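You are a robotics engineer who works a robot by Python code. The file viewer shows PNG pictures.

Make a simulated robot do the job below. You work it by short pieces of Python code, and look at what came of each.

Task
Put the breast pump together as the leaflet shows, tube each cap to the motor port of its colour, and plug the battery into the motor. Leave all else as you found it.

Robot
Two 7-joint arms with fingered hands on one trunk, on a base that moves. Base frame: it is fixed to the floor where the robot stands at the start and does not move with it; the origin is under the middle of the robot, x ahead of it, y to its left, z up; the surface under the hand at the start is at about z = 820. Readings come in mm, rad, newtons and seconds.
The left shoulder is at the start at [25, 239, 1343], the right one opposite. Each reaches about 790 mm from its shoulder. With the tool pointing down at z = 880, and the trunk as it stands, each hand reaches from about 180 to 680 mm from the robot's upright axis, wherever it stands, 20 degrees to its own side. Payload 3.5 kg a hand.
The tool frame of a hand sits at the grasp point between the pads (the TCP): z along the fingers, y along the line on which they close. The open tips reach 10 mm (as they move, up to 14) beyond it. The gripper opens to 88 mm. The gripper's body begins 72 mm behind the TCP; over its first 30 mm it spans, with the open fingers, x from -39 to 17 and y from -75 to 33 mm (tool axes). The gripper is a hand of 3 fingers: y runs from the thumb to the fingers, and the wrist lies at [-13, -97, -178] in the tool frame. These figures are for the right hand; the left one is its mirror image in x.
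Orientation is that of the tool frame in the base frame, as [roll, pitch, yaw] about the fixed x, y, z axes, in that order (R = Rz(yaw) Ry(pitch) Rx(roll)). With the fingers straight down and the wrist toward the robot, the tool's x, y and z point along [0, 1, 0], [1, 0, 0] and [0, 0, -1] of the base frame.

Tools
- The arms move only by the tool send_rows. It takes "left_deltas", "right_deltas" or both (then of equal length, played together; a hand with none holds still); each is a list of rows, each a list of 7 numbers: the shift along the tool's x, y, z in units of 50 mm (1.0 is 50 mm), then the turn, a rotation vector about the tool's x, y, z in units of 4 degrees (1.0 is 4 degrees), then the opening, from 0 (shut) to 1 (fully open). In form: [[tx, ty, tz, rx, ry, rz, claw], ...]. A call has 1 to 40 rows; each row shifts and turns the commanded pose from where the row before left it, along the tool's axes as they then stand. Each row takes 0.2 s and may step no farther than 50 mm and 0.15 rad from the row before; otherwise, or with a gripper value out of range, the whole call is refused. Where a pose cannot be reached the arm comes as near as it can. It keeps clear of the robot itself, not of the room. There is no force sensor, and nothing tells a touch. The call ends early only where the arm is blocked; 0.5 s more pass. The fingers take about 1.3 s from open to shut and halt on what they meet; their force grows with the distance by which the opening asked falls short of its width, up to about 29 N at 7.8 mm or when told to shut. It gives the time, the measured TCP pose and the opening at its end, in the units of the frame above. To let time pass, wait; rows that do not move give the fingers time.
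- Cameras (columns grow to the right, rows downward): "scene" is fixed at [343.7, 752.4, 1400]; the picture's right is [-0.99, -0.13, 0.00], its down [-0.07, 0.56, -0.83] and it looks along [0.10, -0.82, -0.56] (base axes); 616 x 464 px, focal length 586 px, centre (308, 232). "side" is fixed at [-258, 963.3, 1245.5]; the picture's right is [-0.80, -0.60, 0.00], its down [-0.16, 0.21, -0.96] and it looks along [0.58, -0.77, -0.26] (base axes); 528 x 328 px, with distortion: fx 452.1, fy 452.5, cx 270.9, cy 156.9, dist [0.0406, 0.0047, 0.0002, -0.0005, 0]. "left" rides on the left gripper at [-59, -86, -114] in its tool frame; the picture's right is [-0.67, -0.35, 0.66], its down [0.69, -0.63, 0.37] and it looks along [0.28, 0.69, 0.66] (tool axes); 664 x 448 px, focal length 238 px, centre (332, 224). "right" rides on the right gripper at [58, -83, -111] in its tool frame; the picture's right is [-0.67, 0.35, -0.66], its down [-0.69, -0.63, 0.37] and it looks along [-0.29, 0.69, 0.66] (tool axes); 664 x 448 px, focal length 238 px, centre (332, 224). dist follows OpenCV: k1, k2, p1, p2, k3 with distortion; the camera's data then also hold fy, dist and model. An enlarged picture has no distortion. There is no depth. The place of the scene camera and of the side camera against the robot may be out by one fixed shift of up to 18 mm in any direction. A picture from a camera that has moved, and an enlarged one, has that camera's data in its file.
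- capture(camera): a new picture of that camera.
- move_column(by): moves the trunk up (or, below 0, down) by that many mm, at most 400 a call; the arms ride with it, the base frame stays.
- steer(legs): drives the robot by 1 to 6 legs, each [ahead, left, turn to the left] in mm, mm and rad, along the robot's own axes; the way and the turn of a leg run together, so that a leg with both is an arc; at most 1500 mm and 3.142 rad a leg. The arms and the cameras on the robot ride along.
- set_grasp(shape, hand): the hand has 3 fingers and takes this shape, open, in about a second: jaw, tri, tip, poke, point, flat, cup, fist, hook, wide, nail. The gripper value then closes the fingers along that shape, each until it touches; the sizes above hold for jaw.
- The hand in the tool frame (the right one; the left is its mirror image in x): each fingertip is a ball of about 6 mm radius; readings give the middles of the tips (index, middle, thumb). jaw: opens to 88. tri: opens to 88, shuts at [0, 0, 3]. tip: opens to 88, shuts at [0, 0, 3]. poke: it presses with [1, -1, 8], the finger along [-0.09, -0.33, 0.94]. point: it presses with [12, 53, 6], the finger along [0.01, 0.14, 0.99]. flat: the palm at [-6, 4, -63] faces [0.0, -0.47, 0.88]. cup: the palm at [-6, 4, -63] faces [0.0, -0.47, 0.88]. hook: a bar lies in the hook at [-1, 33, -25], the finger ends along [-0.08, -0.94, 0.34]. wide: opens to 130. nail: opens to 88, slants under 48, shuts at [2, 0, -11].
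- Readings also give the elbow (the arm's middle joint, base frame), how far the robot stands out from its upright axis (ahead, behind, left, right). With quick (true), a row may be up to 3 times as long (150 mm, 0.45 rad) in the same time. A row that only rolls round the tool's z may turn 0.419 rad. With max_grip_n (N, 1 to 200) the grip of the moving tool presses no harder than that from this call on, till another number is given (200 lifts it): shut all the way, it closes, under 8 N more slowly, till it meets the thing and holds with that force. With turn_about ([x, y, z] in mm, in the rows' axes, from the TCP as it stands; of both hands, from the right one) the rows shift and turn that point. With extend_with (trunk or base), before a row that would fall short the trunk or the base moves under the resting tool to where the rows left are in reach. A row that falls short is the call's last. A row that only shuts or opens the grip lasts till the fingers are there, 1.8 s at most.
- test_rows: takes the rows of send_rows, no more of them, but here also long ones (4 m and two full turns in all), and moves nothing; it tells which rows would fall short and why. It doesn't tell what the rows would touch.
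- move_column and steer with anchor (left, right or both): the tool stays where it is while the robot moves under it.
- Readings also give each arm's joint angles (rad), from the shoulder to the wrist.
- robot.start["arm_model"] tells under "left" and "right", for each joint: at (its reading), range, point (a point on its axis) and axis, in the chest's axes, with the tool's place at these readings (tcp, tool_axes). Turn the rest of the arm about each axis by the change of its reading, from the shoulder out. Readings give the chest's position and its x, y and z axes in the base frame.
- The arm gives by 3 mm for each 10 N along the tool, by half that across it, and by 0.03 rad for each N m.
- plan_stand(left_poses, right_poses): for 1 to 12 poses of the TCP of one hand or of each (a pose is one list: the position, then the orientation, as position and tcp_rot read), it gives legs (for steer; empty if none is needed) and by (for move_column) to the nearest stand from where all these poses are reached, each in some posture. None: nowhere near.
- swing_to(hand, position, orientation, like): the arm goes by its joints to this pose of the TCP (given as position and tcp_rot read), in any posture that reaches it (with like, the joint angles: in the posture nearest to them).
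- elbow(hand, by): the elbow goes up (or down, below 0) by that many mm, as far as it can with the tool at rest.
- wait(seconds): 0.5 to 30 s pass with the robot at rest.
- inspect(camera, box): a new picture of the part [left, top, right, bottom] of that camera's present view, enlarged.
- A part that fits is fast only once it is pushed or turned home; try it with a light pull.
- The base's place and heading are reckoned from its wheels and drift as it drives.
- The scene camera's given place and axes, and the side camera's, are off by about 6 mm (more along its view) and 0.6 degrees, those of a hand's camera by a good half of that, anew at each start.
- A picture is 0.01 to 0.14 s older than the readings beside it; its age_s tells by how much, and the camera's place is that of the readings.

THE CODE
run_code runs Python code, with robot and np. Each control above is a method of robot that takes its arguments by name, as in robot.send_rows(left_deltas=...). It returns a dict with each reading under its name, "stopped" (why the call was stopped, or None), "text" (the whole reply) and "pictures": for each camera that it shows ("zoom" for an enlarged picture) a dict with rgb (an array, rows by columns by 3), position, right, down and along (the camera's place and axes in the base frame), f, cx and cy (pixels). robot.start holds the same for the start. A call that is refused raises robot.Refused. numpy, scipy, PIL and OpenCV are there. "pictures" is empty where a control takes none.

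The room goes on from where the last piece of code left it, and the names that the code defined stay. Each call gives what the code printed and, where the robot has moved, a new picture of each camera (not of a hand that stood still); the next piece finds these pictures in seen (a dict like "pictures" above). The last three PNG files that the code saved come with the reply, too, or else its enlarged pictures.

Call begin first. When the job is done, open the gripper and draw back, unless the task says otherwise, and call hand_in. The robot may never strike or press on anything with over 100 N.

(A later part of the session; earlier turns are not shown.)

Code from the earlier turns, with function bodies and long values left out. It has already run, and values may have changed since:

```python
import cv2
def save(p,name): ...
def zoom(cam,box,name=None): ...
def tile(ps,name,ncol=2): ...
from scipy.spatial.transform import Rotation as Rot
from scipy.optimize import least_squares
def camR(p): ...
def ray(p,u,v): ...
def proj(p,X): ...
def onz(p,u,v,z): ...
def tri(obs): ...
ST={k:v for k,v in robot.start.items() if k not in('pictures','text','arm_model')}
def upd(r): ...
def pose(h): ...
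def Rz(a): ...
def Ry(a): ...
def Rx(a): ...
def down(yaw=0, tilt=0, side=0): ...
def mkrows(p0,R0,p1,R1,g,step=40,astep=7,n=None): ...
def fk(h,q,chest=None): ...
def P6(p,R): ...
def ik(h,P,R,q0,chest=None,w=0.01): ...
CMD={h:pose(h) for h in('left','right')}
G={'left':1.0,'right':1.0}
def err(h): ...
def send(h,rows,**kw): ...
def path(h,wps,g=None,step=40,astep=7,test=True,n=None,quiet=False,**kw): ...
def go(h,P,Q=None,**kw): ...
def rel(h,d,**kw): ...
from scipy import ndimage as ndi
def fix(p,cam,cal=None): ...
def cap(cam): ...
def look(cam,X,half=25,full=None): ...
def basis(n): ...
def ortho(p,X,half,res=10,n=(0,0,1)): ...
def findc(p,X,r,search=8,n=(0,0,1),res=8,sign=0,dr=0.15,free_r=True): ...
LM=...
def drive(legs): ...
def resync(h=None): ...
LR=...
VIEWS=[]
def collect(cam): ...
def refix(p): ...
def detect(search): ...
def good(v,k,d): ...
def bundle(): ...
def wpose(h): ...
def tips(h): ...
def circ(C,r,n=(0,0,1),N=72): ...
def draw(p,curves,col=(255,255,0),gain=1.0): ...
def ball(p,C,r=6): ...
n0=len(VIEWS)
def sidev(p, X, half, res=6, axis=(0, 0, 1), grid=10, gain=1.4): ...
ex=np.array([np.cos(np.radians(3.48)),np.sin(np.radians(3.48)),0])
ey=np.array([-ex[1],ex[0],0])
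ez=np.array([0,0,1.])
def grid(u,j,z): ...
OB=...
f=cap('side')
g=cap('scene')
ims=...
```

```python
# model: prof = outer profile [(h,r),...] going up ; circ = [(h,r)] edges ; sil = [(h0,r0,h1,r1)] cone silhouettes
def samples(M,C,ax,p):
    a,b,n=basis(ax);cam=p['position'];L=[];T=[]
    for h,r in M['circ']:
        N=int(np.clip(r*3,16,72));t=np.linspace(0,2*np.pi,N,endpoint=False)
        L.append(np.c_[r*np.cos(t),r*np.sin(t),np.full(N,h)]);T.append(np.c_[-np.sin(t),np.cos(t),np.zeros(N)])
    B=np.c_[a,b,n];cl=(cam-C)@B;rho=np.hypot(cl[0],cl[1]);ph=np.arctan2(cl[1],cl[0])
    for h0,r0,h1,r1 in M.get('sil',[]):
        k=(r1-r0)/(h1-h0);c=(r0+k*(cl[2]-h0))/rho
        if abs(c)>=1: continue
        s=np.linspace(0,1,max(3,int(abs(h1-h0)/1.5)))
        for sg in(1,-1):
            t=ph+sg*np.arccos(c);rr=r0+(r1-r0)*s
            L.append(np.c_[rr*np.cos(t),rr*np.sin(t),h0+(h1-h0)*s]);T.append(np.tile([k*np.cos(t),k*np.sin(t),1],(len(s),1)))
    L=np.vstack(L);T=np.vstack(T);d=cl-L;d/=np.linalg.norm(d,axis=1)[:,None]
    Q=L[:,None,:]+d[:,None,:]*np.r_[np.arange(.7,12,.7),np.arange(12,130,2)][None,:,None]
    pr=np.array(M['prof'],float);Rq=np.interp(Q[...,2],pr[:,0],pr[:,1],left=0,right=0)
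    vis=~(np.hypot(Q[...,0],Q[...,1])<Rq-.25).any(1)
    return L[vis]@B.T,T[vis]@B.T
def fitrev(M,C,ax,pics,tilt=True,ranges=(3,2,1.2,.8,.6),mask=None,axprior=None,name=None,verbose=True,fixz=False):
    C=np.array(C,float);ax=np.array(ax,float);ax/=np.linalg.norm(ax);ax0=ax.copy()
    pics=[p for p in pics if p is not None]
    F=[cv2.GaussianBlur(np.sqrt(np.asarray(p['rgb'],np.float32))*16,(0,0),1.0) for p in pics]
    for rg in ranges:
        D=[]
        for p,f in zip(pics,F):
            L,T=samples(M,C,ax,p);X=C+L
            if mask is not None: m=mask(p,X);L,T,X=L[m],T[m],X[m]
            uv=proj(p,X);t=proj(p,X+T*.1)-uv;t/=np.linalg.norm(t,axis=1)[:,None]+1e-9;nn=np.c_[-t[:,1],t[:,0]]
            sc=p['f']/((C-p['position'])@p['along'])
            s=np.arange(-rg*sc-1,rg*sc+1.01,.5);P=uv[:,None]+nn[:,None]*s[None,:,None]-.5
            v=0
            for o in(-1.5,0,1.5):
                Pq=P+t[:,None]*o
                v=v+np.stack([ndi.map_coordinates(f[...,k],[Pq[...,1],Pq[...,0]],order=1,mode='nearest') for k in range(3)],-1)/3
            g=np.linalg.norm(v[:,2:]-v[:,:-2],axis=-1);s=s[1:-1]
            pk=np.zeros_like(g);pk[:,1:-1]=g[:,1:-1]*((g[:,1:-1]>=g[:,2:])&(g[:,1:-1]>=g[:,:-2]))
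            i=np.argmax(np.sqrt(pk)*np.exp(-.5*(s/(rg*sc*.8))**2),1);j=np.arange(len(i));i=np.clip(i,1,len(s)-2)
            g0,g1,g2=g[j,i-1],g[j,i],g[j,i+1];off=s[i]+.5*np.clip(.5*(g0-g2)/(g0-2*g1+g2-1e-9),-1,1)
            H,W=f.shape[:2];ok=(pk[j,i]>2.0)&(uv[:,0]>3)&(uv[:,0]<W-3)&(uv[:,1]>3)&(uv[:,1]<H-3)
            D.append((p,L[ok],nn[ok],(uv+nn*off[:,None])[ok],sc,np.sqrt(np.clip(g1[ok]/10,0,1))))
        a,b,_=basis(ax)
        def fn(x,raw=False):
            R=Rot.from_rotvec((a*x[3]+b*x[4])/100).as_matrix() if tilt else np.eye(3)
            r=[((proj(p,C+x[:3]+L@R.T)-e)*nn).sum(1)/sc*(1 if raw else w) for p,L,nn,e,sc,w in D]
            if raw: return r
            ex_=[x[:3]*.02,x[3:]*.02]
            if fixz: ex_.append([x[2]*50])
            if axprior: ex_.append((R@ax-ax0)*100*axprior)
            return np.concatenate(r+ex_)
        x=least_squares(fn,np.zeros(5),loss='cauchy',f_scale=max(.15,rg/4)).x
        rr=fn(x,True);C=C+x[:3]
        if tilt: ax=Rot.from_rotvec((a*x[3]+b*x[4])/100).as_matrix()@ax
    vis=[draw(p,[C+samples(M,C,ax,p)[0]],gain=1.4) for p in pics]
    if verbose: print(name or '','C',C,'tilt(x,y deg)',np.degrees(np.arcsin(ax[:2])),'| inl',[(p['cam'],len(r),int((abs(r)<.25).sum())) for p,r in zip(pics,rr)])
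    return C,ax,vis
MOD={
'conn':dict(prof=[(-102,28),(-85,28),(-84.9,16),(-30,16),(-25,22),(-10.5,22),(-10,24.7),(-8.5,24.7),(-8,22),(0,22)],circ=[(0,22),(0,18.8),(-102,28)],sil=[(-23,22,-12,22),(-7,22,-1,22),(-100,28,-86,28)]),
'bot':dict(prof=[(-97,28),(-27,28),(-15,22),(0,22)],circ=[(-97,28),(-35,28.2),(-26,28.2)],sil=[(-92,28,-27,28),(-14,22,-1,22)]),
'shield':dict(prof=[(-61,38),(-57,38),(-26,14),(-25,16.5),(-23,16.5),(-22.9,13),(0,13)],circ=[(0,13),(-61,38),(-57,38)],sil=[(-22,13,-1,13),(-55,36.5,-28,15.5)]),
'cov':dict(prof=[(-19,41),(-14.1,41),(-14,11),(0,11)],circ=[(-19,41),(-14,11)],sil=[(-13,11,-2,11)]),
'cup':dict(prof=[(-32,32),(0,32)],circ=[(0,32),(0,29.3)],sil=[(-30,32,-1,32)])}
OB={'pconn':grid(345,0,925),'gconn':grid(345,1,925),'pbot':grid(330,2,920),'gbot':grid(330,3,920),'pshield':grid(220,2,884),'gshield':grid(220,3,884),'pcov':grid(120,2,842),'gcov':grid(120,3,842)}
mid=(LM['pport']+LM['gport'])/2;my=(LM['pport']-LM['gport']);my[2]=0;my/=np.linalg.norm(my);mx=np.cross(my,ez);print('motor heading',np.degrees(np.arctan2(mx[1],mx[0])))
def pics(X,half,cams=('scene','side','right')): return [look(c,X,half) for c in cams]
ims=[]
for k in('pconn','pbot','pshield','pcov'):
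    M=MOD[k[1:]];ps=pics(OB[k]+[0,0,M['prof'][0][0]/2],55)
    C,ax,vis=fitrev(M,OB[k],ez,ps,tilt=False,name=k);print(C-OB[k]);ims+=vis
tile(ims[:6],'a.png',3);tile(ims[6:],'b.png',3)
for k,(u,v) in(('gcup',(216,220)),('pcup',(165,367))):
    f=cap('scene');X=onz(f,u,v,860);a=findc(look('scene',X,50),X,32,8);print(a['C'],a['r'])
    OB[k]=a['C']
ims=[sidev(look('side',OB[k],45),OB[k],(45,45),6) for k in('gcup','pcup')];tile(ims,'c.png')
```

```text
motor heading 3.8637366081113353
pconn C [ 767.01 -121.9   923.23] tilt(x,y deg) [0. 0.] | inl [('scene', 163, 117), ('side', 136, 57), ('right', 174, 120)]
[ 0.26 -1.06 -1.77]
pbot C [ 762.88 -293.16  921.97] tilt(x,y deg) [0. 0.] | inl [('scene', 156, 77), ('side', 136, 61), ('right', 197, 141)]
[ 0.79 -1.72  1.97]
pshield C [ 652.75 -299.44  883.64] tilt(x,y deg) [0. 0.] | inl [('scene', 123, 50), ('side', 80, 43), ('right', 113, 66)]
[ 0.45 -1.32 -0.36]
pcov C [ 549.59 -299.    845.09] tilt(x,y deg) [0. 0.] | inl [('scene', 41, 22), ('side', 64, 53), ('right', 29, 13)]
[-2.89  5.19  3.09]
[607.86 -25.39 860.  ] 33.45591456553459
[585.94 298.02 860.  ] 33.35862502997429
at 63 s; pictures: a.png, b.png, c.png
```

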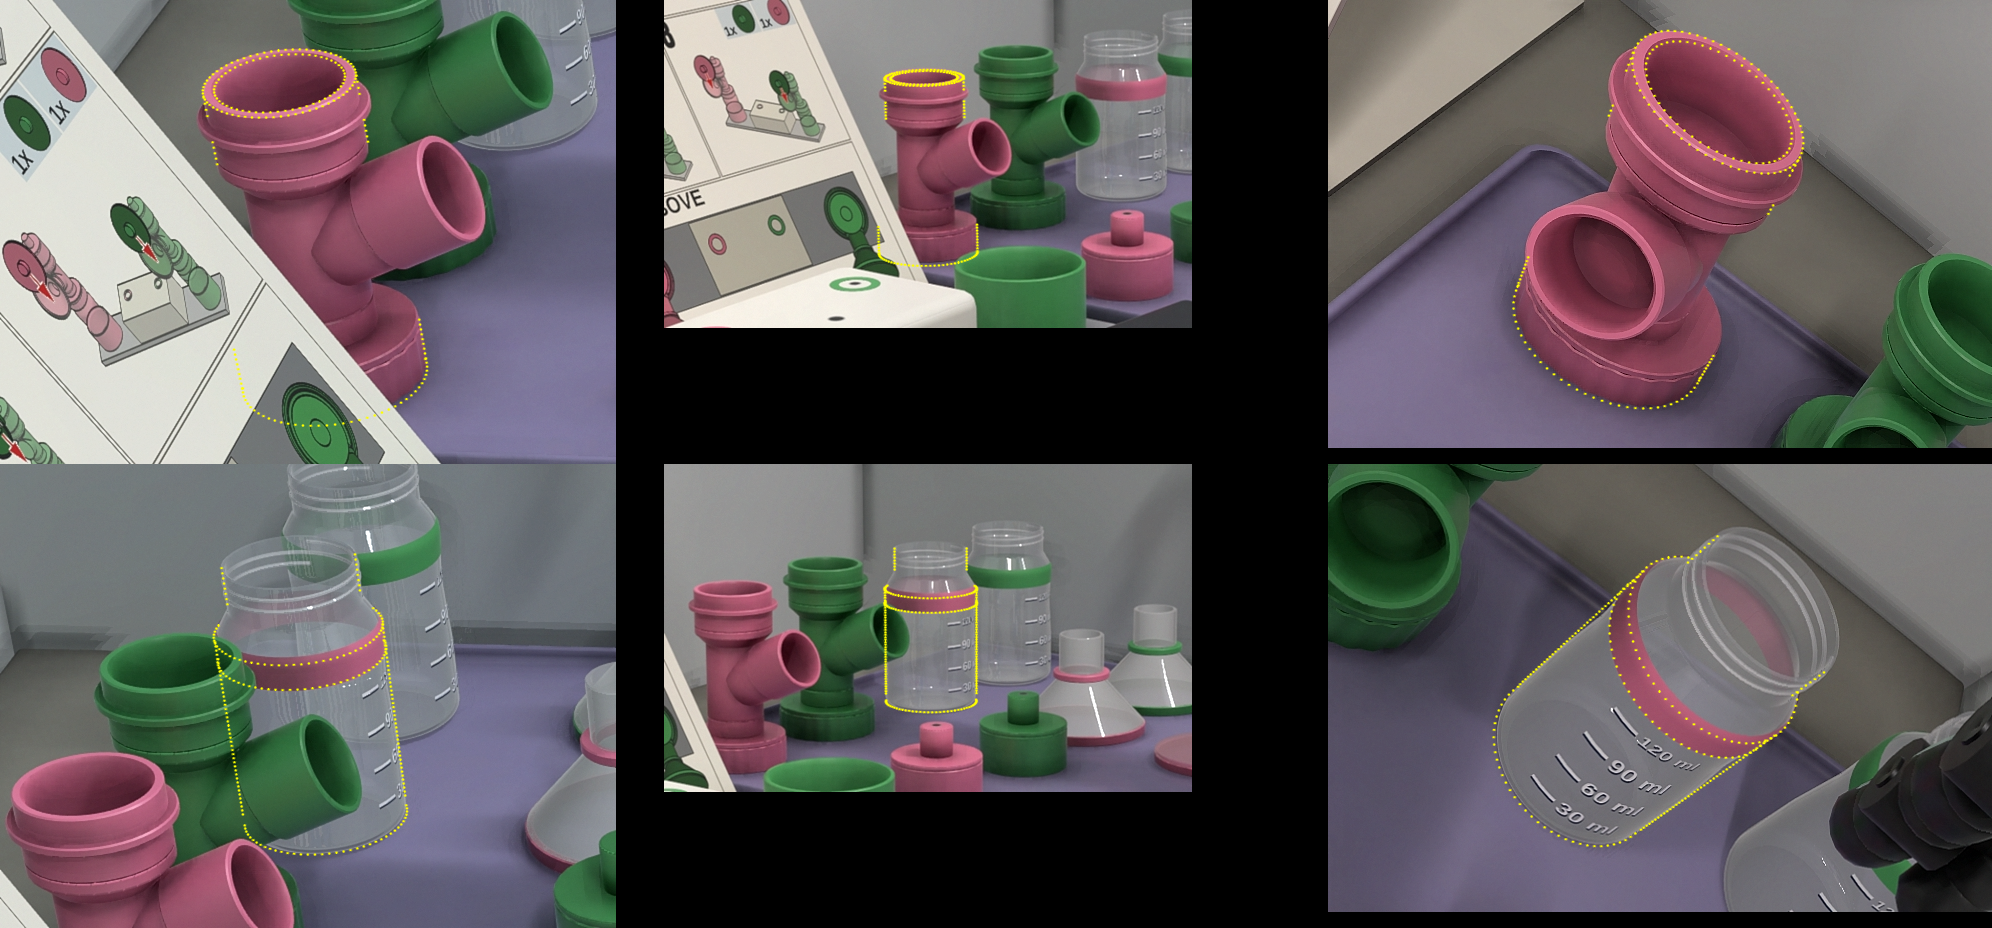

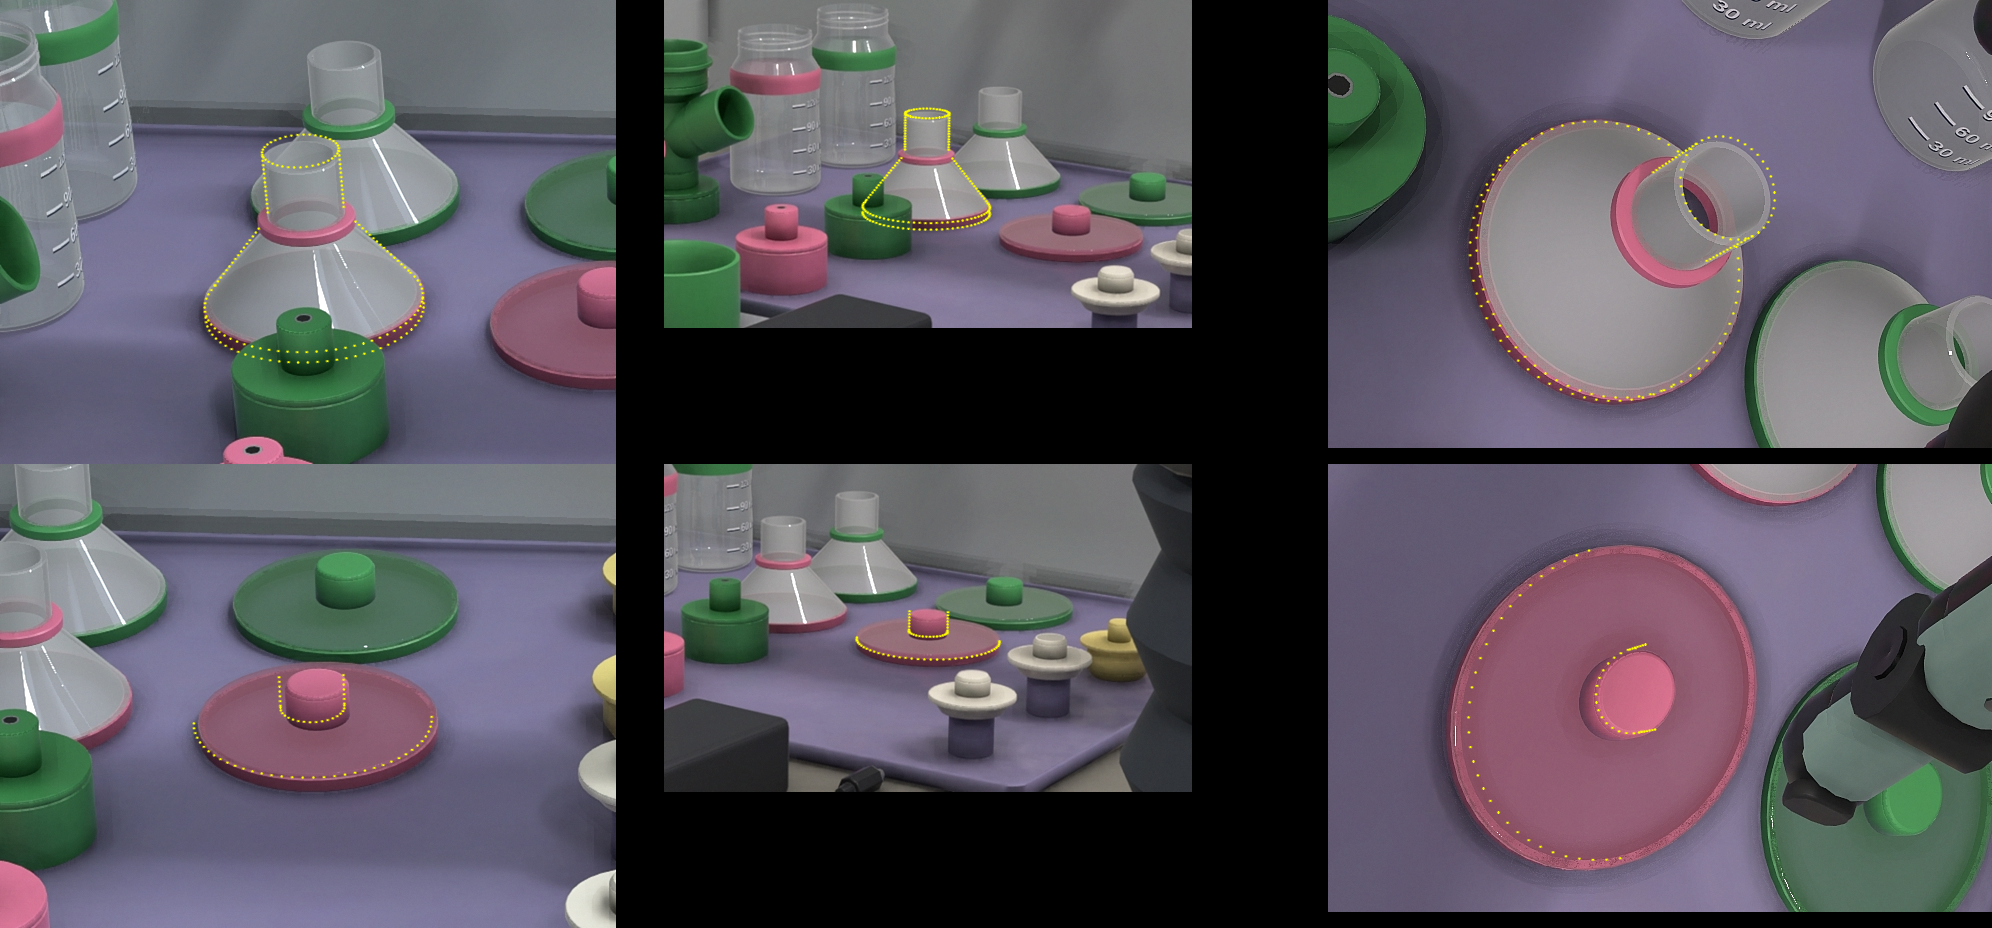

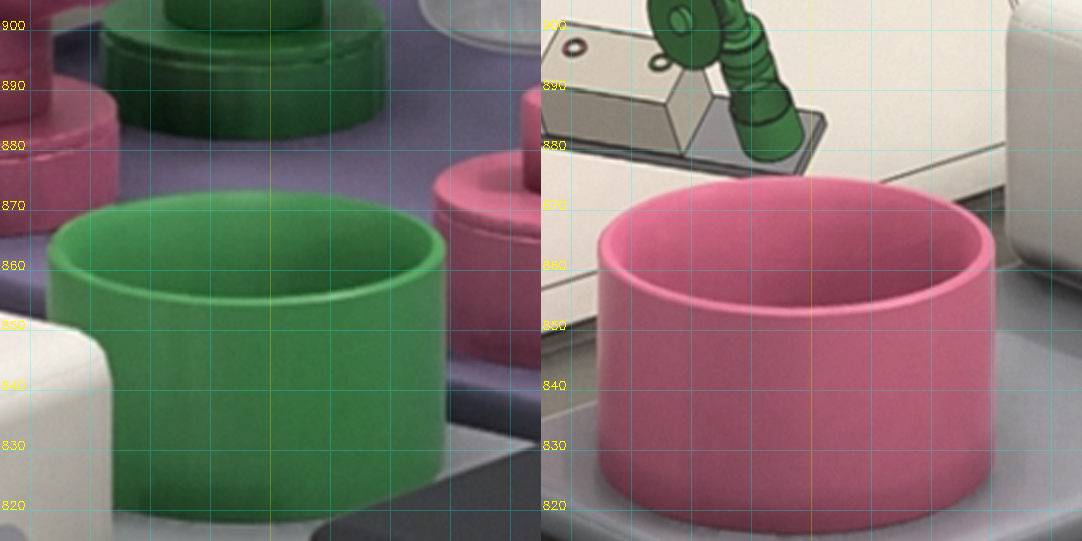

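```python
def edges(p,f,X,T,rg,sc):
    uv=proj(p,X);t=proj(p,X+T*.1)-uv;t/=np.linalg.norm(t,axis=1)[:,None]+1e-9;nn=np.c_[-t[:,1],t[:,0]]
    s=np.arange(-rg*sc-1,rg*sc+1.01,.5);P=uv[:,None]+nn[:,None]*s[None,:,None]-.5;v=0
    for o in(-1.5,0,1.5):
        Pq=P+t[:,None]*o
        v=v+np.stack([ndi.map_coordinates(f[...,k],[Pq[...,1],Pq[...,0]],order=1,mode='nearest') for k in range(3)],-1)/3
    g=np.linalg.norm(v[:,2:]-v[:,:-2],axis=-1);s=s[1:-1]
    pk=np.zeros_like(g);pk[:,1:-1]=g[:,1:-1]*((g[:,1:-1]>=g[:,2:])&(g[:,1:-1]>=g[:,:-2]))
    i=np.argmax(np.sqrt(pk)*np.exp(-.5*(s/(rg*sc*.8))**2),1);j=np.arange(len(i));i=np.clip(i,1,len(s)-2)
    g0,g1,g2=g[j,i-1],g[j,i],g[j,i+1];off=s[i]+.5*np.clip(.5*(g0-g2)/(g0-2*g1+g2-1e-9),-1,1)
    H,W=f.shape[:2];ok=(pk[j,i]>1.5)&(uv[:,0]>3)&(uv[:,0]<W-3)&(uv[:,1]>3)&(uv[:,1]<H-3)
    return ok,nn,uv+nn*off[:,None],np.sqrt(np.clip(g1/10,0,1))
def prep(p): return cv2.GaussianBlur(np.sqrt(np.asarray(p['rgb'],np.float32))*16,(0,0),1.0)
def fitrev(M,C,ax,pics,tilt=True,ranges=(3,2,1.2,.8,.6),mask=None,axprior=None,name=None,verbose=True,fixz=False,shift=True):
    C=np.array(C,float);ax=np.array(ax,float);ax/=np.linalg.norm(ax);ax0=ax.copy()
    pics=[dict(p) for p in pics if p is not None];F=[prep(p) for p in pics]
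    hand=[shift and p['cam'] in CMD and not p.get('pnp') for p in pics];sh=np.zeros((len(pics),3));pos0=[p['position'].copy() for p in pics]
    for rg in ranges:
        D=[]
        for p,f in zip(pics,F):
            L,T=samples(M,C,ax,p);X=C+L
            if mask is not None: m=mask(p,X);L,T,X=L[m],T[m],X[m]
            sc=p['f']/((C-p['position'])@p['along']);ok,nn,e,w=edges(p,f,X,T,rg,sc)
            D.append((p,L[ok],nn[ok],e[ok],sc,w[ok]))
        a,b,_=basis(ax)
        def fn(x,raw=False):
            R=Rot.from_rotvec((a*x[3]+b*x[4])/100).as_matrix() if tilt else np.eye(3);s=x[5:].reshape(-1,3)*np.array(hand)[:,None]
            r=[((proj(p,C+x[:3]-s[i]+L@R.T)-e)*nn).sum(1)/sc*(1 if raw else w) for i,(p,L,nn,e,sc,w) in enumerate(D)]
            if raw: return r
            fs=max(.15,rg/4);r=np.concatenate(r);r=np.sign(r)*fs*np.sqrt(np.log1p((r/fs)**2))
            ex_=[r,x[:5]*.02,(sh.ravel()+x[5:])*.9]
            if fixz: ex_.append([x[2]*50])
            if axprior: ex_.append((R@ax-ax0)*100*axprior)
            return np.concatenate(ex_)
        x=least_squares(fn,np.zeros(5+3*len(pics))).x
        rr=fn(x,True);C=C+x[:3];sh+=x[5:].reshape(-1,3)*np.array(hand)[:,None]
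        for p,s,p0 in zip(pics,sh,pos0): p['position']=p0+s
        if tilt: ax=Rot.from_rotvec((a*x[3]+b*x[4])/100).as_matrix()@ax
    vis=[]
    for p in pics:
        X=C+samples(M,C,ax,p)[0]
        if mask is not None: X=X[mask(p,X)]
        vis.append(draw(p,[X],gain=1.4))
    if verbose: print(name or '','C',C,'tilt',np.degrees(np.arcsin(ax[:2])),'| inl',[(p['cam'],len(r),int((abs(r)<.25).sum())) for p,r in zip(pics,rr)],'sh',sh[hand].ravel())
    fitrev.pics=pics
    return C,ax,vis
def fitprof(M,C,ax,pics):
    F=[prep(p) for p in pics];ax=np.array(ax,float)
    for key in('circ','sil'):
        for i,c in enumerate(M.get(key,[])):
            c=np.array(c,float)
            for rg in(1.5,1,.6,.5):
                A=[];B=[]
                for p,f in zip(pics,F):
                    m=dict(prof=[(h,r-.8) for h,r in M['prof']],circ=[c] if key=='circ' else [],sil=[c] if key=='sil' else [])
                    L,T=samples(m,C,ax,p)
                    if len(L)<2: continue
                    sc=p['f']/((C-p['position'])@p['along']);ok,nn,e,w=edges(p,f,C+L,T,rg,sc)
                    rad=L-np.outer(L@ax,ax);rad/=np.linalg.norm(rad,axis=1)[:,None];u0=proj(p,C+L)
                    J=np.c_[((proj(p,C+L+ax)-u0)*nn).sum(1),((proj(p,C+L+rad)-u0)*nn).sum(1)]/sc
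                    A.append((J*w[:,None])[ok]);B.append((((e-u0)*nn).sum(1)/sc*w)[ok])
                A=np.vstack(A);B=np.concatenate(B)
                if key=='sil': A[:,0]=0
                x=least_squares(lambda x:np.r_[A@x-B,x*.05],[0,0],loss='cauchy',f_scale=rg/4).x
                c+=x if key=='circ' else [0,x[1],0,x[1]]
            print('  ',key,M[key][i],'->',c,len(B),int((abs(A@x-B)<.15).sum()));M[key][i]=tuple(c.round(2))
def pnp(cam,keys=None,half=15,quiet=False):
    # refine this camera's present pose on fixed landmarks; gives a function that corrects its pictures
    f=cap(cam);ob=[]
    for k in (keys or LM):
        p=look(cam,LM[k],half if k[0] not in'wy' else 28,f)
        if p is None: continue
        d=findc(p,LM[k],LR[k][0],pnp.search,sign=LR[k][1],dr=.08,res=6)
        if good({'cam':cam},k,d): ob.append((k,p,d['uv']))
    t=wpose(cam)[0]
    def app(p,x):
        if p is None: return None
        q=dict(p);R=Rot.from_rotvec(x[3:]).as_matrix();q['position']=t+x[:3]+R@(p['position']-t)
        for a in('right','down','along'): q[a]=R@p[a]
        q['pnp']=len(ob)>=2;return q
    def fn(x): return np.concatenate([(proj(app(p,x),LM[k])-uv)/p['f']*np.linalg.norm(LM[k]-p['position'])/.08 for k,p,uv in ob]+[x[:3]/pnp.sig,x[3:]/pnp.sigr])
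    s=least_squares(fn,np.zeros(6),x_scale=[1,1,1,.003,.003,.003]);pnp.x=s.x;pnp.t=t
    if not quiet: print('pnp',cam,[o[0] for o in ob],s.x[:3],np.degrees(s.x[3:]),'res',(abs(s.fun[:-6]).max()*.08).round(2) if ob else None)
    return lambda p: app(p,s.x)
pnp.search=4;pnp.sig=.7;pnp.sigr=.0012
LR.update(w1=(22,-1),w2=(22,-1),y1=(21.4,-1),y2=(21.4,-1),mport=(3.2,1),bat=(3.2,1),pport=(2.2,1),gport=(2.2,1),pcap=(2.2,1),gcap=(2.2,1))
cr=pnp('right')
MOD['cov']=dict(prof=[(-19,41),(-14.1,41),(-14,11),(0,11)],circ=[(-19,41),(-15,41),(-15,11)],sil=[(-13,11,-3,11)])
MOD['bot']['circ']=[(-96,27.5),(-33,28.2),(-24,28.2),(0,22)]
MOD['shield']['circ']=[(0,13),(-60,38),(-56,38),(-22,16.5)]
MOD['conn']['circ']=[(0,22),(0,18.8),(-101,28)]
ims=[]
for k,z in(('gconn',924.4),('pbot',920),('pshield',883.4),('pcov',842.4)):
    OB[k][2]=z;M=MOD[k[1:]];ps=pics(OB[k]+[0,0,M['prof'][0][0]/2],55);ps[2]=cr(ps[2]);print(k)
    fitprof(M,OB[k],ez,ps)
    C,ax,vis=fitrev(M,OB[k],ez,ps,tilt=False,name=k,ranges=(1,.6));print(C-OB[k]);ims+=[vis[0],vis[2]]
tile(ims[:4],'a.png',2);tile(ims[4:],'b.png',2)
MOD['cup']=dict(prof=[(-37,33),(0,33)],circ=[(0,33),(0,30.5)],sil=[(-35,33,-1,33)])
ims=[]
for k in('gcup','pcup'):
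    f=cap('scene');X=onz(f,*proj(f,OB[k]),866);ps=pics(X-[0,0,15],45,('scene','side'))
    C,ax,vis=fitrev(MOD['cup'],X,ez,ps,tilt=False,name=k);fitprof(MOD['cup'],C,ez,ps);OB[k],ax,vis=fitrev(MOD['cup'],C,ez,ps,tilt=False,name=k);ims+=vis
tile(ims,'c.png')
```

```text
pnp right ['pcap', 'gcap'] [ 0.33  1.1  -0.08] [ 0.02 -0.01  0.03] res 0.03
gconn
   circ (0, 22) -> [-0.74 21.96] 152 108
   circ (0, 18.8) -> [-0.19 19.41] 111 108
   circ (-101, 28) -> [-100.84   28.05] 107 66
   sil (-23, 22, -12, 22) -> [-23.    21.79 -12.    21.79] 27 9
   sil (-7, 22, -1, 22) -> [-7.   22.01 -1.   22.01] 21 16
   sil (-100, 28, -86, 28) -> [-100.     28.23  -86.     28.23] 41 24
gconn C [ 771.93 -205.73  924.37] tilt [0. 0.] | inl [('scene', 155, 134), ('side', 100, 64), ('right', 167, 161)] sh []
[ 0.02 -0.04 -0.03]
pbot
Traceback (most recent call last):
  File "code23", line 96, in <module>
    fitprof(M,OB[k],ez,ps)
    ~~~~~~~^^^^^^^^^^^^^^^
  File "code23", line 63, in fitprof
    A=np.vstack(A);B=np.concatenate(B)
ValueError: need at least one array to concatenate
at 63 s; pictures: 381_zoom.png, 383_zoom.png, 385_zoom.png
```

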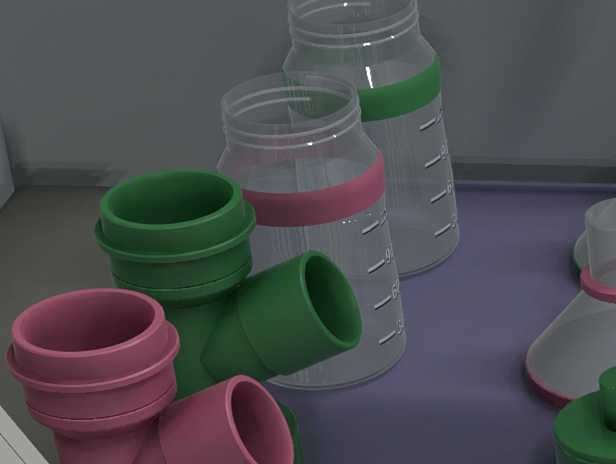

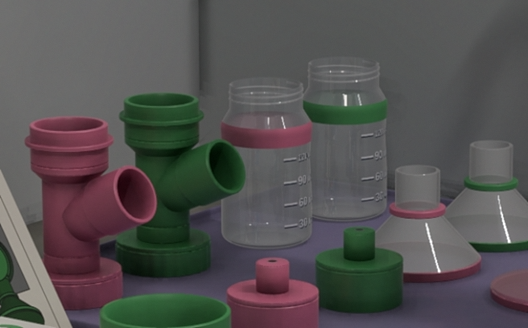

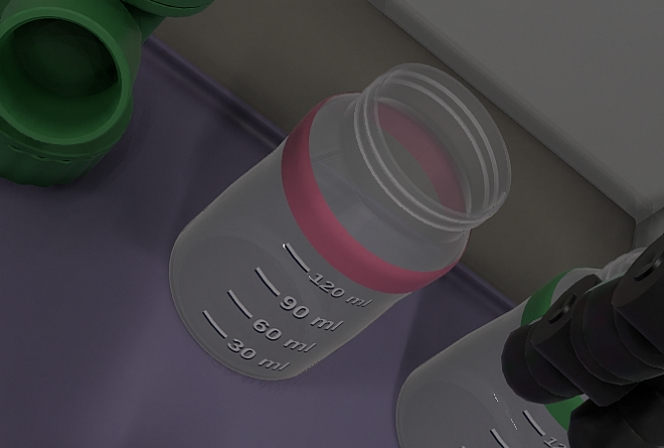

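```python
def fitprof(M,C,ax,pics,keys=('circ','sil')):
    F=[prep(p) for p in pics];ax=np.array(ax,float)
    for key in keys:
        for i,c in enumerate(M.get(key,[])):
            c=np.array(c,float);c0=c.copy()
            for rg in(1.5,1,.6,.5):
                A=[];B=[]
                for p,f in zip(pics,F):
                    m=dict(prof=M['prof'],circ=[c0] if key=='circ' else [],sil=[c0] if key=='sil' else [])
                    L,T=samples(m,C,ax,p)
                    if len(L)<2: continue
                    rad=L-np.outer(L@ax,ax);rad/=np.linalg.norm(rad,axis=1)[:,None];L=L+(c-c0)[0]*ax+(c-c0)[1]*rad
                    sc=p['f']/((C-p['position'])@p['along']);ok,nn,e,w=edges(p,f,C+L,T,rg,sc);u0=proj(p,C+L)
                    J=np.c_[((proj(p,C+L+ax)-u0)*nn).sum(1),((proj(p,C+L+rad)-u0)*nn).sum(1)]/sc
                    A.append((J*w[:,None])[ok]);B.append((((e-u0)*nn).sum(1)/sc*w)[ok])
                if not A: break
                A=np.vstack(A);B=np.concatenate(B)
                if key=='sil': A[:,0]=0
                x=least_squares(lambda x:np.r_[A@x-B,x*.05],[0,0],loss='cauchy',f_scale=rg/4).x
                c+=x if key=='circ' else [0,x[1],0,x[1]]
            else: print('  ',key,c0,'->',c,len(B),int((abs(A@x-B)<.15).sum()));M[key][i]=tuple(c.round(2))
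MOD['conn'].update(circ=[(-.5,22),(0,19.4),(-100.9,28.05)],sil=[(-23,22,-12,22),(-7,22,-1,22),(-100,28.15,-86,28.15)])
MOD['bot']=dict(prof=[(-97,27.6),(-24,27.6),(-15,21.7),(0,21.7)],circ=[(-96,27.5),(-33,28.2),(-24,28.2),(0,22)],sil=[(-92,28,-35,28),(-14,22,-1,22)])
ims=[]
for k,z in(('pbot',920),('pshield',883.4),('pcov',842.4)):
    OB[k][2]=z;M=MOD[k[1:]];ps=pics(OB[k]+[0,0,M['prof'][0][0]/2],55);ps[2]=cr(ps[2]);print(k)
    fitprof(M,OB[k],ez,ps)
    C,ax,vis=fitrev(M,OB[k],ez,ps,tilt=False,name=k,ranges=(1,.6));print(C-OB[k]);ims+=[vis[0],vis[2]]
tile(ims[:4],'a.png',2);tile(ims[4:],'b.png',2)
MOD['cup']=dict(prof=[(-37,32.7),(-1,32.7)],circ=[(0,33),(0,30.5)],sil=[(-35,33,-1,33)])
ims=[]
for k in('gcup','pcup'):
    f=cap('scene');X=onz(f,*proj(f,OB[k]),866);ps=pics(X-[0,0,15],45,('scene','side'))
    C,ax,vis=fitrev(MOD['cup'],X,ez,ps,tilt=False,name=k);fitprof(MOD['cup'],C,ez,ps);OB[k],ax,vis=fitrev(MOD['cup'],C,ez,ps,tilt=False,name=k);ims+=vis
tile(ims,'c.png')
```

```text
pbot
   circ [-96.   27.5] -> [-95.39  26.6 ] 71 44
   circ [-33.   28.2] -> [-32.68  27.78] 107 92
   circ [-24.   28.2] -> [-23.42  28.2 ] 99 54
   circ [ 0. 22.] -> [ 1.35 22.47] 159 119
   sil [-92.  28. -35.  28.] -> [-92.   27.9 -35.   27.9] 143 84
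   sil [-14.  22.  -1.  22.] -> [-14.    22.73  -1.    22.73] 47 27
pbot C [ 762.07 -291.51  920.02] tilt [0. 0.] | inl [('scene', 192, 123), ('side', 183, 126), ('right', 226, 177)] sh []
[-0.02 -0.07  0.02]
pshield
   circ [ 0. 13.] -> [-1.58 13.28] 105 67
   circ [-60.  38.] -> [-60.35  38.1 ] 85 65
   circ [-56.  38.] -> [-54.69  38.38] 134 105
   circ [-22.   16.5] -> [-23.76  16.77] 102 81
   sil [-22.  13.  -1.  13.] -> [-22.    13.36  -1.    13.36] 74 54
Traceback (most recent call last):
  File "code24", line 28, in <module>
    fitprof(M,OB[k],ez,ps)
    ~~~~~~~^^^^^^^^^^^^^^^
  File "code24", line 11, in fitprof
    L,T=samples(m,C,ax,p)
        ~~~~~~~^^^^^^^^^^
  File "code22", line 16, in samples
    L=np.vstack(L);T=np.vstack(T);d=cl-L;d/=np.linalg.norm(d,axis=1)[:,None]
ValueError: need at least one array to concatenate
at 63 s; pictures: 393_zoom.png, 395_zoom.png, 397_zoom.png
```

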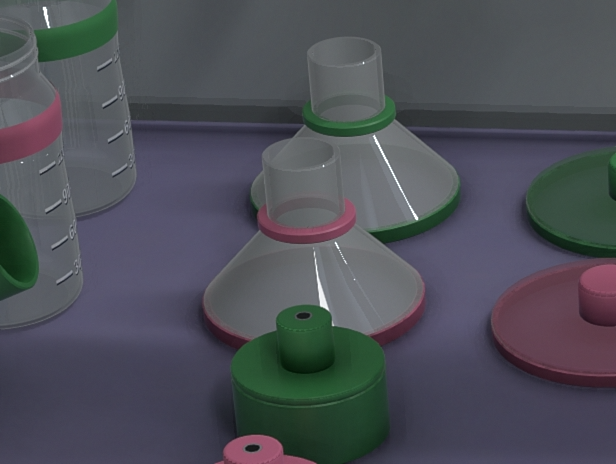

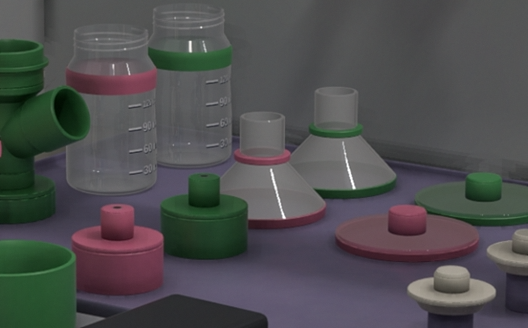

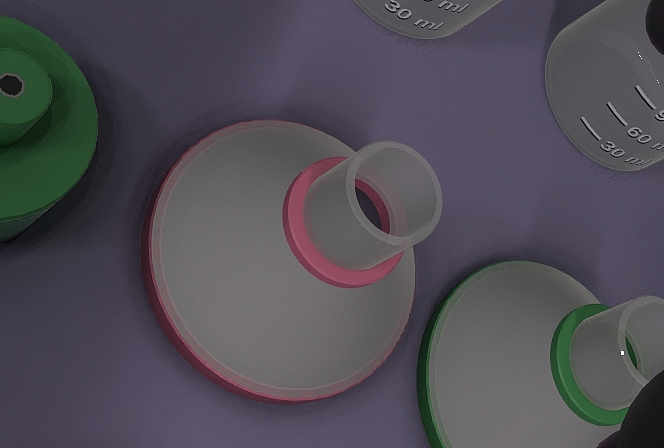

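```python
_s0=samples
def samples(M,C,ax,p):
    try: return _s0(M,C,ax,p)
    except ValueError: return np.zeros((0,3)),np.zeros((0,3))
MOD['bot']=dict(prof=[(-98,27.5),(-25,27.5),(-16,21.9),(-.5,21.9)],circ=[(-96.8,26.6),(-34.1,27.9),(-24.8,28.1),(0,22.4)],sil=[(-93,27.9,-36,27.9),(-15,22.6,-1,22.6)])
OB['pbot'][2]=OB['gbot'][2]=921.4
MOD['shield']=dict(prof=[(-58.3,38),(-53.3,38),(-26.2,15),(-26,16.5),(-22.3,16.5),(-22.2,13),(-.3,13)],circ=[(0,13.3),(-58.5,38.2),(-53.1,38.3),(-22.1,16.8)],sil=[(-21,13.35,-1,13.35)])
OB['pshield'][2]=OB['gshield'][2]=881.8
ims=[]
for k,z in(('pcov',842.4),):
    OB[k][2]=z;M=MOD[k[1:]];M['prof']=[(-19,40.5),(-15.6,40.5),(-15.5,10.7),(0,10.7)];ps=pics(OB[k]+[0,0,M['prof'][0][0]/2],55);ps[2]=cr(ps[2]);print(k)
    fitprof(M,OB[k],ez,ps)
    C,ax,vis=fitrev(M,OB[k],ez,ps,tilt=False,name=k,ranges=(1,.6));print(C-OB[k]);ims+=[vis[0],vis[2]]
MOD['cup']=dict(prof=[(-37,32.7),(-1,32.7)],circ=[(0,33),(0,30.5)],sil=[(-35,33,-1,33)])
for k in('gcup','pcup'):
    f=cap('scene');X=onz(f,*proj(f,OB[k]),866);ps=pics(X-[0,0,15],45,('scene','side'))
    C,ax,vis=fitrev(MOD['cup'],X,ez,ps,tilt=False,name=k);fitprof(MOD['cup'],C,ez,ps);OB[k],ax,vis=fitrev(MOD['cup'],C,ez,ps,tilt=False,name=k);ims+=vis
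tile(ims,'c.png')
print([( (OB[k]-mid)@mx,(OB[k]-mid)@my) for k in('gcup','pcup')])
f=cap('scene')
for n,(u,v,z) in dict(wallcorner=(126,131,820),wallR=(378,137,820),edge1=(383,200,820),edge2=(396,450,820),floorwall=(420,391,0),leafbl=(82,428,820),leafbr=(172,226,820)).items(): print(n,onz(f,u,v,z))
```

```text
pcov
   circ [-19.  41.] -> [-17.88  41.31] 69 37
   circ [-15.  41.] -> [-15.35  41.09] 87 58
   circ [-15.  11.] -> [-15.08  10.98] 24 17
   sil [-13.  11.  -3.  11.] -> [-13.    10.42  -3.    10.42] 7 5
pcov C [ 552.37 -303.65  842.57] tilt [0. 0.] | inl [('scene', 51, 23), ('side', 116, 104), ('right', 36, 14)] sh []
[-0.11  0.54  0.17]
gcup C [604.52 -15.59 866.8 ] tilt [0. 0.] | inl [('scene', 181, 119), ('side', 156, 79)] sh []
   circ [ 0. 33.] -> [-0.15 33.05] 139 86
   circ [ 0.  30.5] -> [ 0.39 30.83] 127 96
   sil [-35.  33.  -1.  33.] -> [-35.    32.93  -1.    32.93] 76 24
gcup C [604.55 -15.55 866.81] tilt [0. 0.] | inl [('scene', 177, 153), ('side', 166, 115)] sh []
pcup C [583.12 303.51 866.49] tilt [0. 0.] | inl [('scene', 187, 180), ('side', 182, 145)] sh []
   circ [-0.15 33.05] -> [-0.15 32.97] 138 116
   circ [ 0.39 30.83] -> [ 0.41 30.9 ] 140 110
   sil [-35.    32.93  -1.    32.93] -> [-35.    32.97  -1.    32.97] 85 61
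pcup C [583.11 303.53 866.49] tilt [0. 0.] | inl [('scene', 187, 182), ('side', 183, 137)] sh []
[(np.float64(-12.11989054736156), np.float64(-159.84217464776893)), (np.float64(-12.016101884451796), np.float64(159.95082600370435))]
wallcorner [ 934.82 -432.39  820.  ]
wallR [ 352.11 -467.7   820.  ]
edge1 [ 333.9  -193.26  820.  ]
edge2 [305.74 346.59 820.  ]
floorwall [ 176.43 -458.01    0.  ]
leafbl [669.4  362.83 820.  ]
leafbr [700.74 -60.42 820.  ]
at 63 s; pictures: c.png
```

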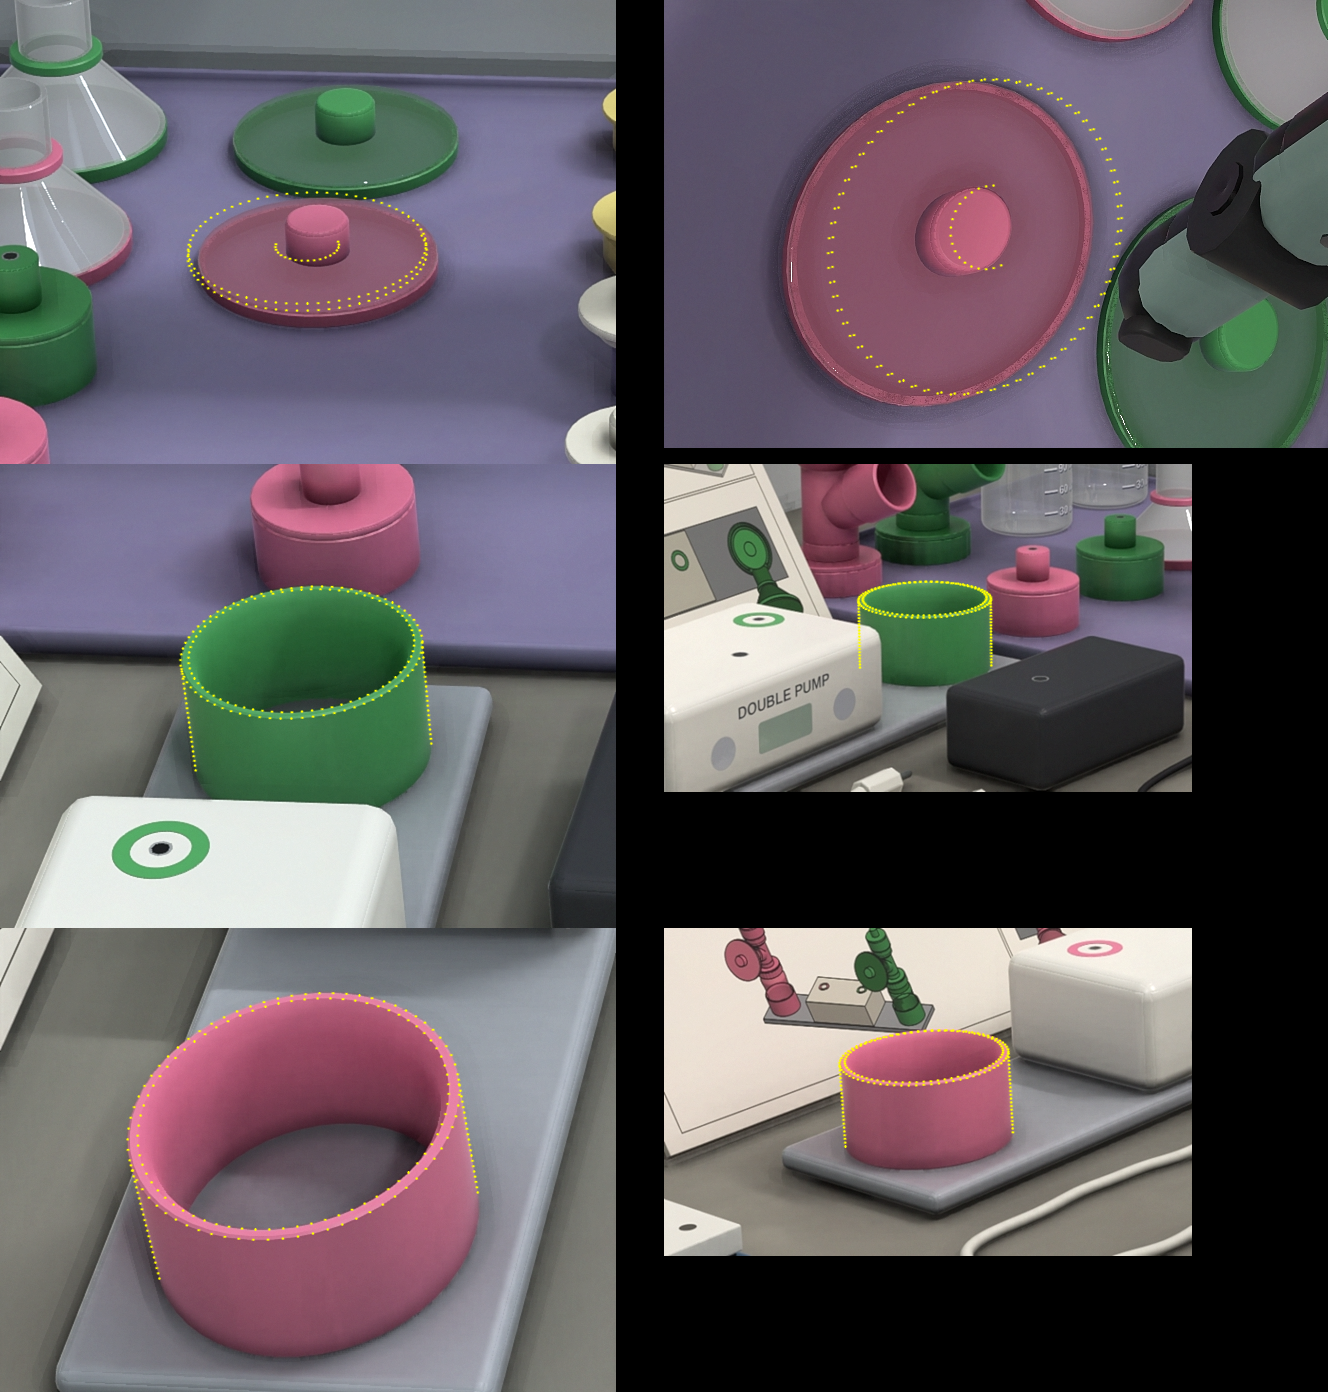

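```python
def column(by,anchor=None):
    r=upd(robot.move_column(by=by,**({'anchor':anchor} if anchor else {})));upd(robot.wait(seconds=.5));resync()
    print('chest',ST['chest position'],np.array(ST['chest axes'])[0],r['stopped'],ST['right_position'],ST['right_elbow'],ST['left_position'],ST['trunk travel left (down, up)'])
go('right',[600,-250,1030],down(-10,0))
column(-150,'right')
def test(h,wps):
    p,R=CMD[h];rows=[]
    for P,Q in wps: rows+=mkrows(p,R,P,Q,G[h],48,8);p,R=np.array(P,float),Q
    return robot.test_rows(**{h+'_deltas':rows})['text'].split('\n')[0]
for k in('pbot','gbot','gconn'):
    for t in(0,10,20):
        print(k,t,test('right',[(OB[k]+[0,0,50],down(-10,t)),(OB[k]-[0,0,30],down(-10,t))]))
for t in(0,10,20): print('pcup',t,test('right',[([560,100,1000],down(20,t)),(OB['pcup']+[0,0,100],down(35,t)),(OB['pcup']+[0,0,30],down(35,t))]))
```

```text
right at [ 599.9 -251.2 1031.9] err [-0.1 -1.2  1.9] [ 0.2  -0.19  0.1 ] w 87.9 elb [231.8, -283.7, 1123.0]
chest [24.7, 71.4, 1185.9] [ 0.99  0.04 -0.1 ] None [600.4, -251.3, 1031.8] [304.3, -280.0, 1004.2] [83.6, 519.3, 592.6] [-261.0, 193.0]
pbot 0 right hand would fall short: row 6 (row 6: the arm is stretched; short by 30.0 mm and 0.0 rad; the last pose is in reach with the trunk moved by -100.0 mm; with extend_with the robot looks for a place from which the rows are in reach)
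pbot 10 every row is in reach
pbot 20 every row is in reach
gbot 0 right hand would fall short: row 5, 6, 7 (row 5: the arm is stretched; short by 27.0 mm and 0.0 rad; the last pose is in reach with the trunk moved by -200.0 mm; with extend_with the robot looks for a place from which the rows are in reach)
gbot 10 right hand would fall short: row 6, 7 (row 6: the arm is stretched; short by 9.0 mm and 0.0 rad; the last pose is in reach with the trunk moved by -100.0 mm; with extend_with the robot looks for a place from which the rows are in reach)
gbot 20 every row is in reach
gconn 0 right hand would fall short: row 6 (row 6: the arm is stretched; short by 10.0 mm and 0.0 rad; the last pose is in reach with the trunk moved by -100.0 mm; with extend_with the robot looks for a place from which the rows are in reach)
gconn 10 every row is in reach
gconn 20 every row is in reach
pcup 0 right hand would fall short: row 15 (row 15: the arm would meet the robot's body; short by 6.0 mm and 0.0 rad; the last pose is in reach with the trunk moved by -100.0 mm; with extend_with the robot looks for a place from which the rows are in reach)
pcup 10 every row is in reach
pcup 20 every row is in reach
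at 68 s; pictures: scene, right, left, side
```

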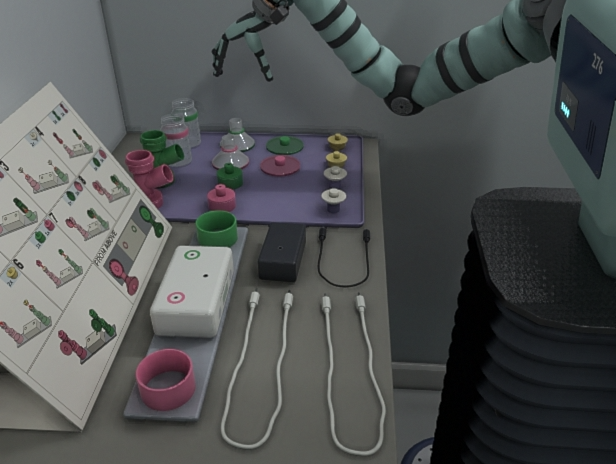

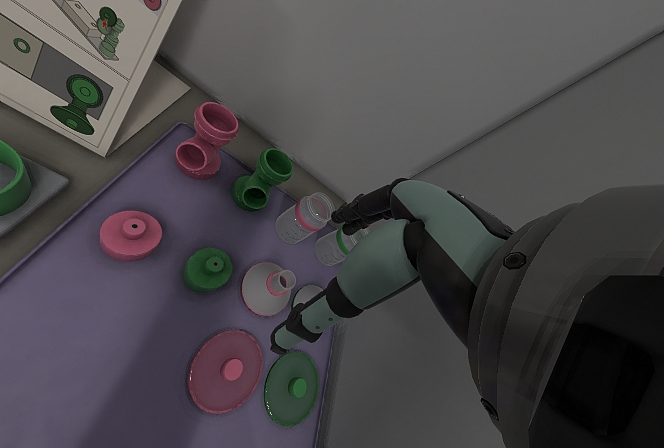

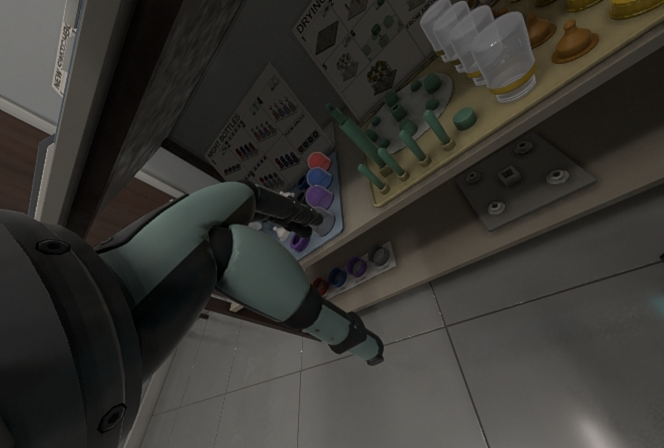

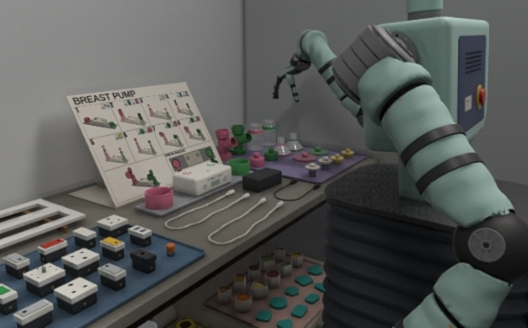

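```python
def grip(h,g,n=1,**kw):
    r=send(h,[[0,0,0,0,0,0,float(g)]]*n,**kw);G[h]=g
    print(h,'width',ST[h+'_width'],ST[h+'_fingertips']);return r
go('right',[560,-20,1030],down(15,0))
ims=[]
for g in(1,.8,.52,.2,0.05):
    grip('right',g,2);p,R=wpose('right');X=p-R[:,2]*35
    ims.append(sidev(look('scene',X,75),X,(70,60),3,gain=1.8))
print(p)
grip('right',1,1)
tile(ims,'a.png',3)
```

```text
right at [ 561.7  -18.4 1029.5] err [ 1.7  1.6 -0.5] [-0.15  0.11 -0.09] w 87.9 elb [320.9, -176.1, 992.5]
right width 87.9 [[4.8, 49.2, 1.7], [-8.6, 49.8, 2.7], [0.2, -49.8, 1.2]]
right width 69.3 [[5.6, 40.9, 3.1], [-8.8, 41.1, 2.8], [-0.6, -41.4, 2.1]]
right width 44.2 [[5.8, 30.1, 4.5], [-8.5, 30.0, 2.5], [0.1, -28.6, 3.1]]
right width 17.3 [[5.5, 12.5, 2.2], [-9.6, 13.9, 3.0], [-0.1, -11.0, 0.5]]
right width 3.0 [[4.9, 7.4, 3.0], [-8.8, 7.5, 3.4], [-0.5, -7.9, 3.0]]
[ 561.7  -18.6 1029.4]
right width 81.9 [[4.5, 49.3, 2.3], [-9.8, 50.1, 3.3], [0.1, -50.5, 0.2]]
at 81 s; pictures: scene, right, side, a.png
```

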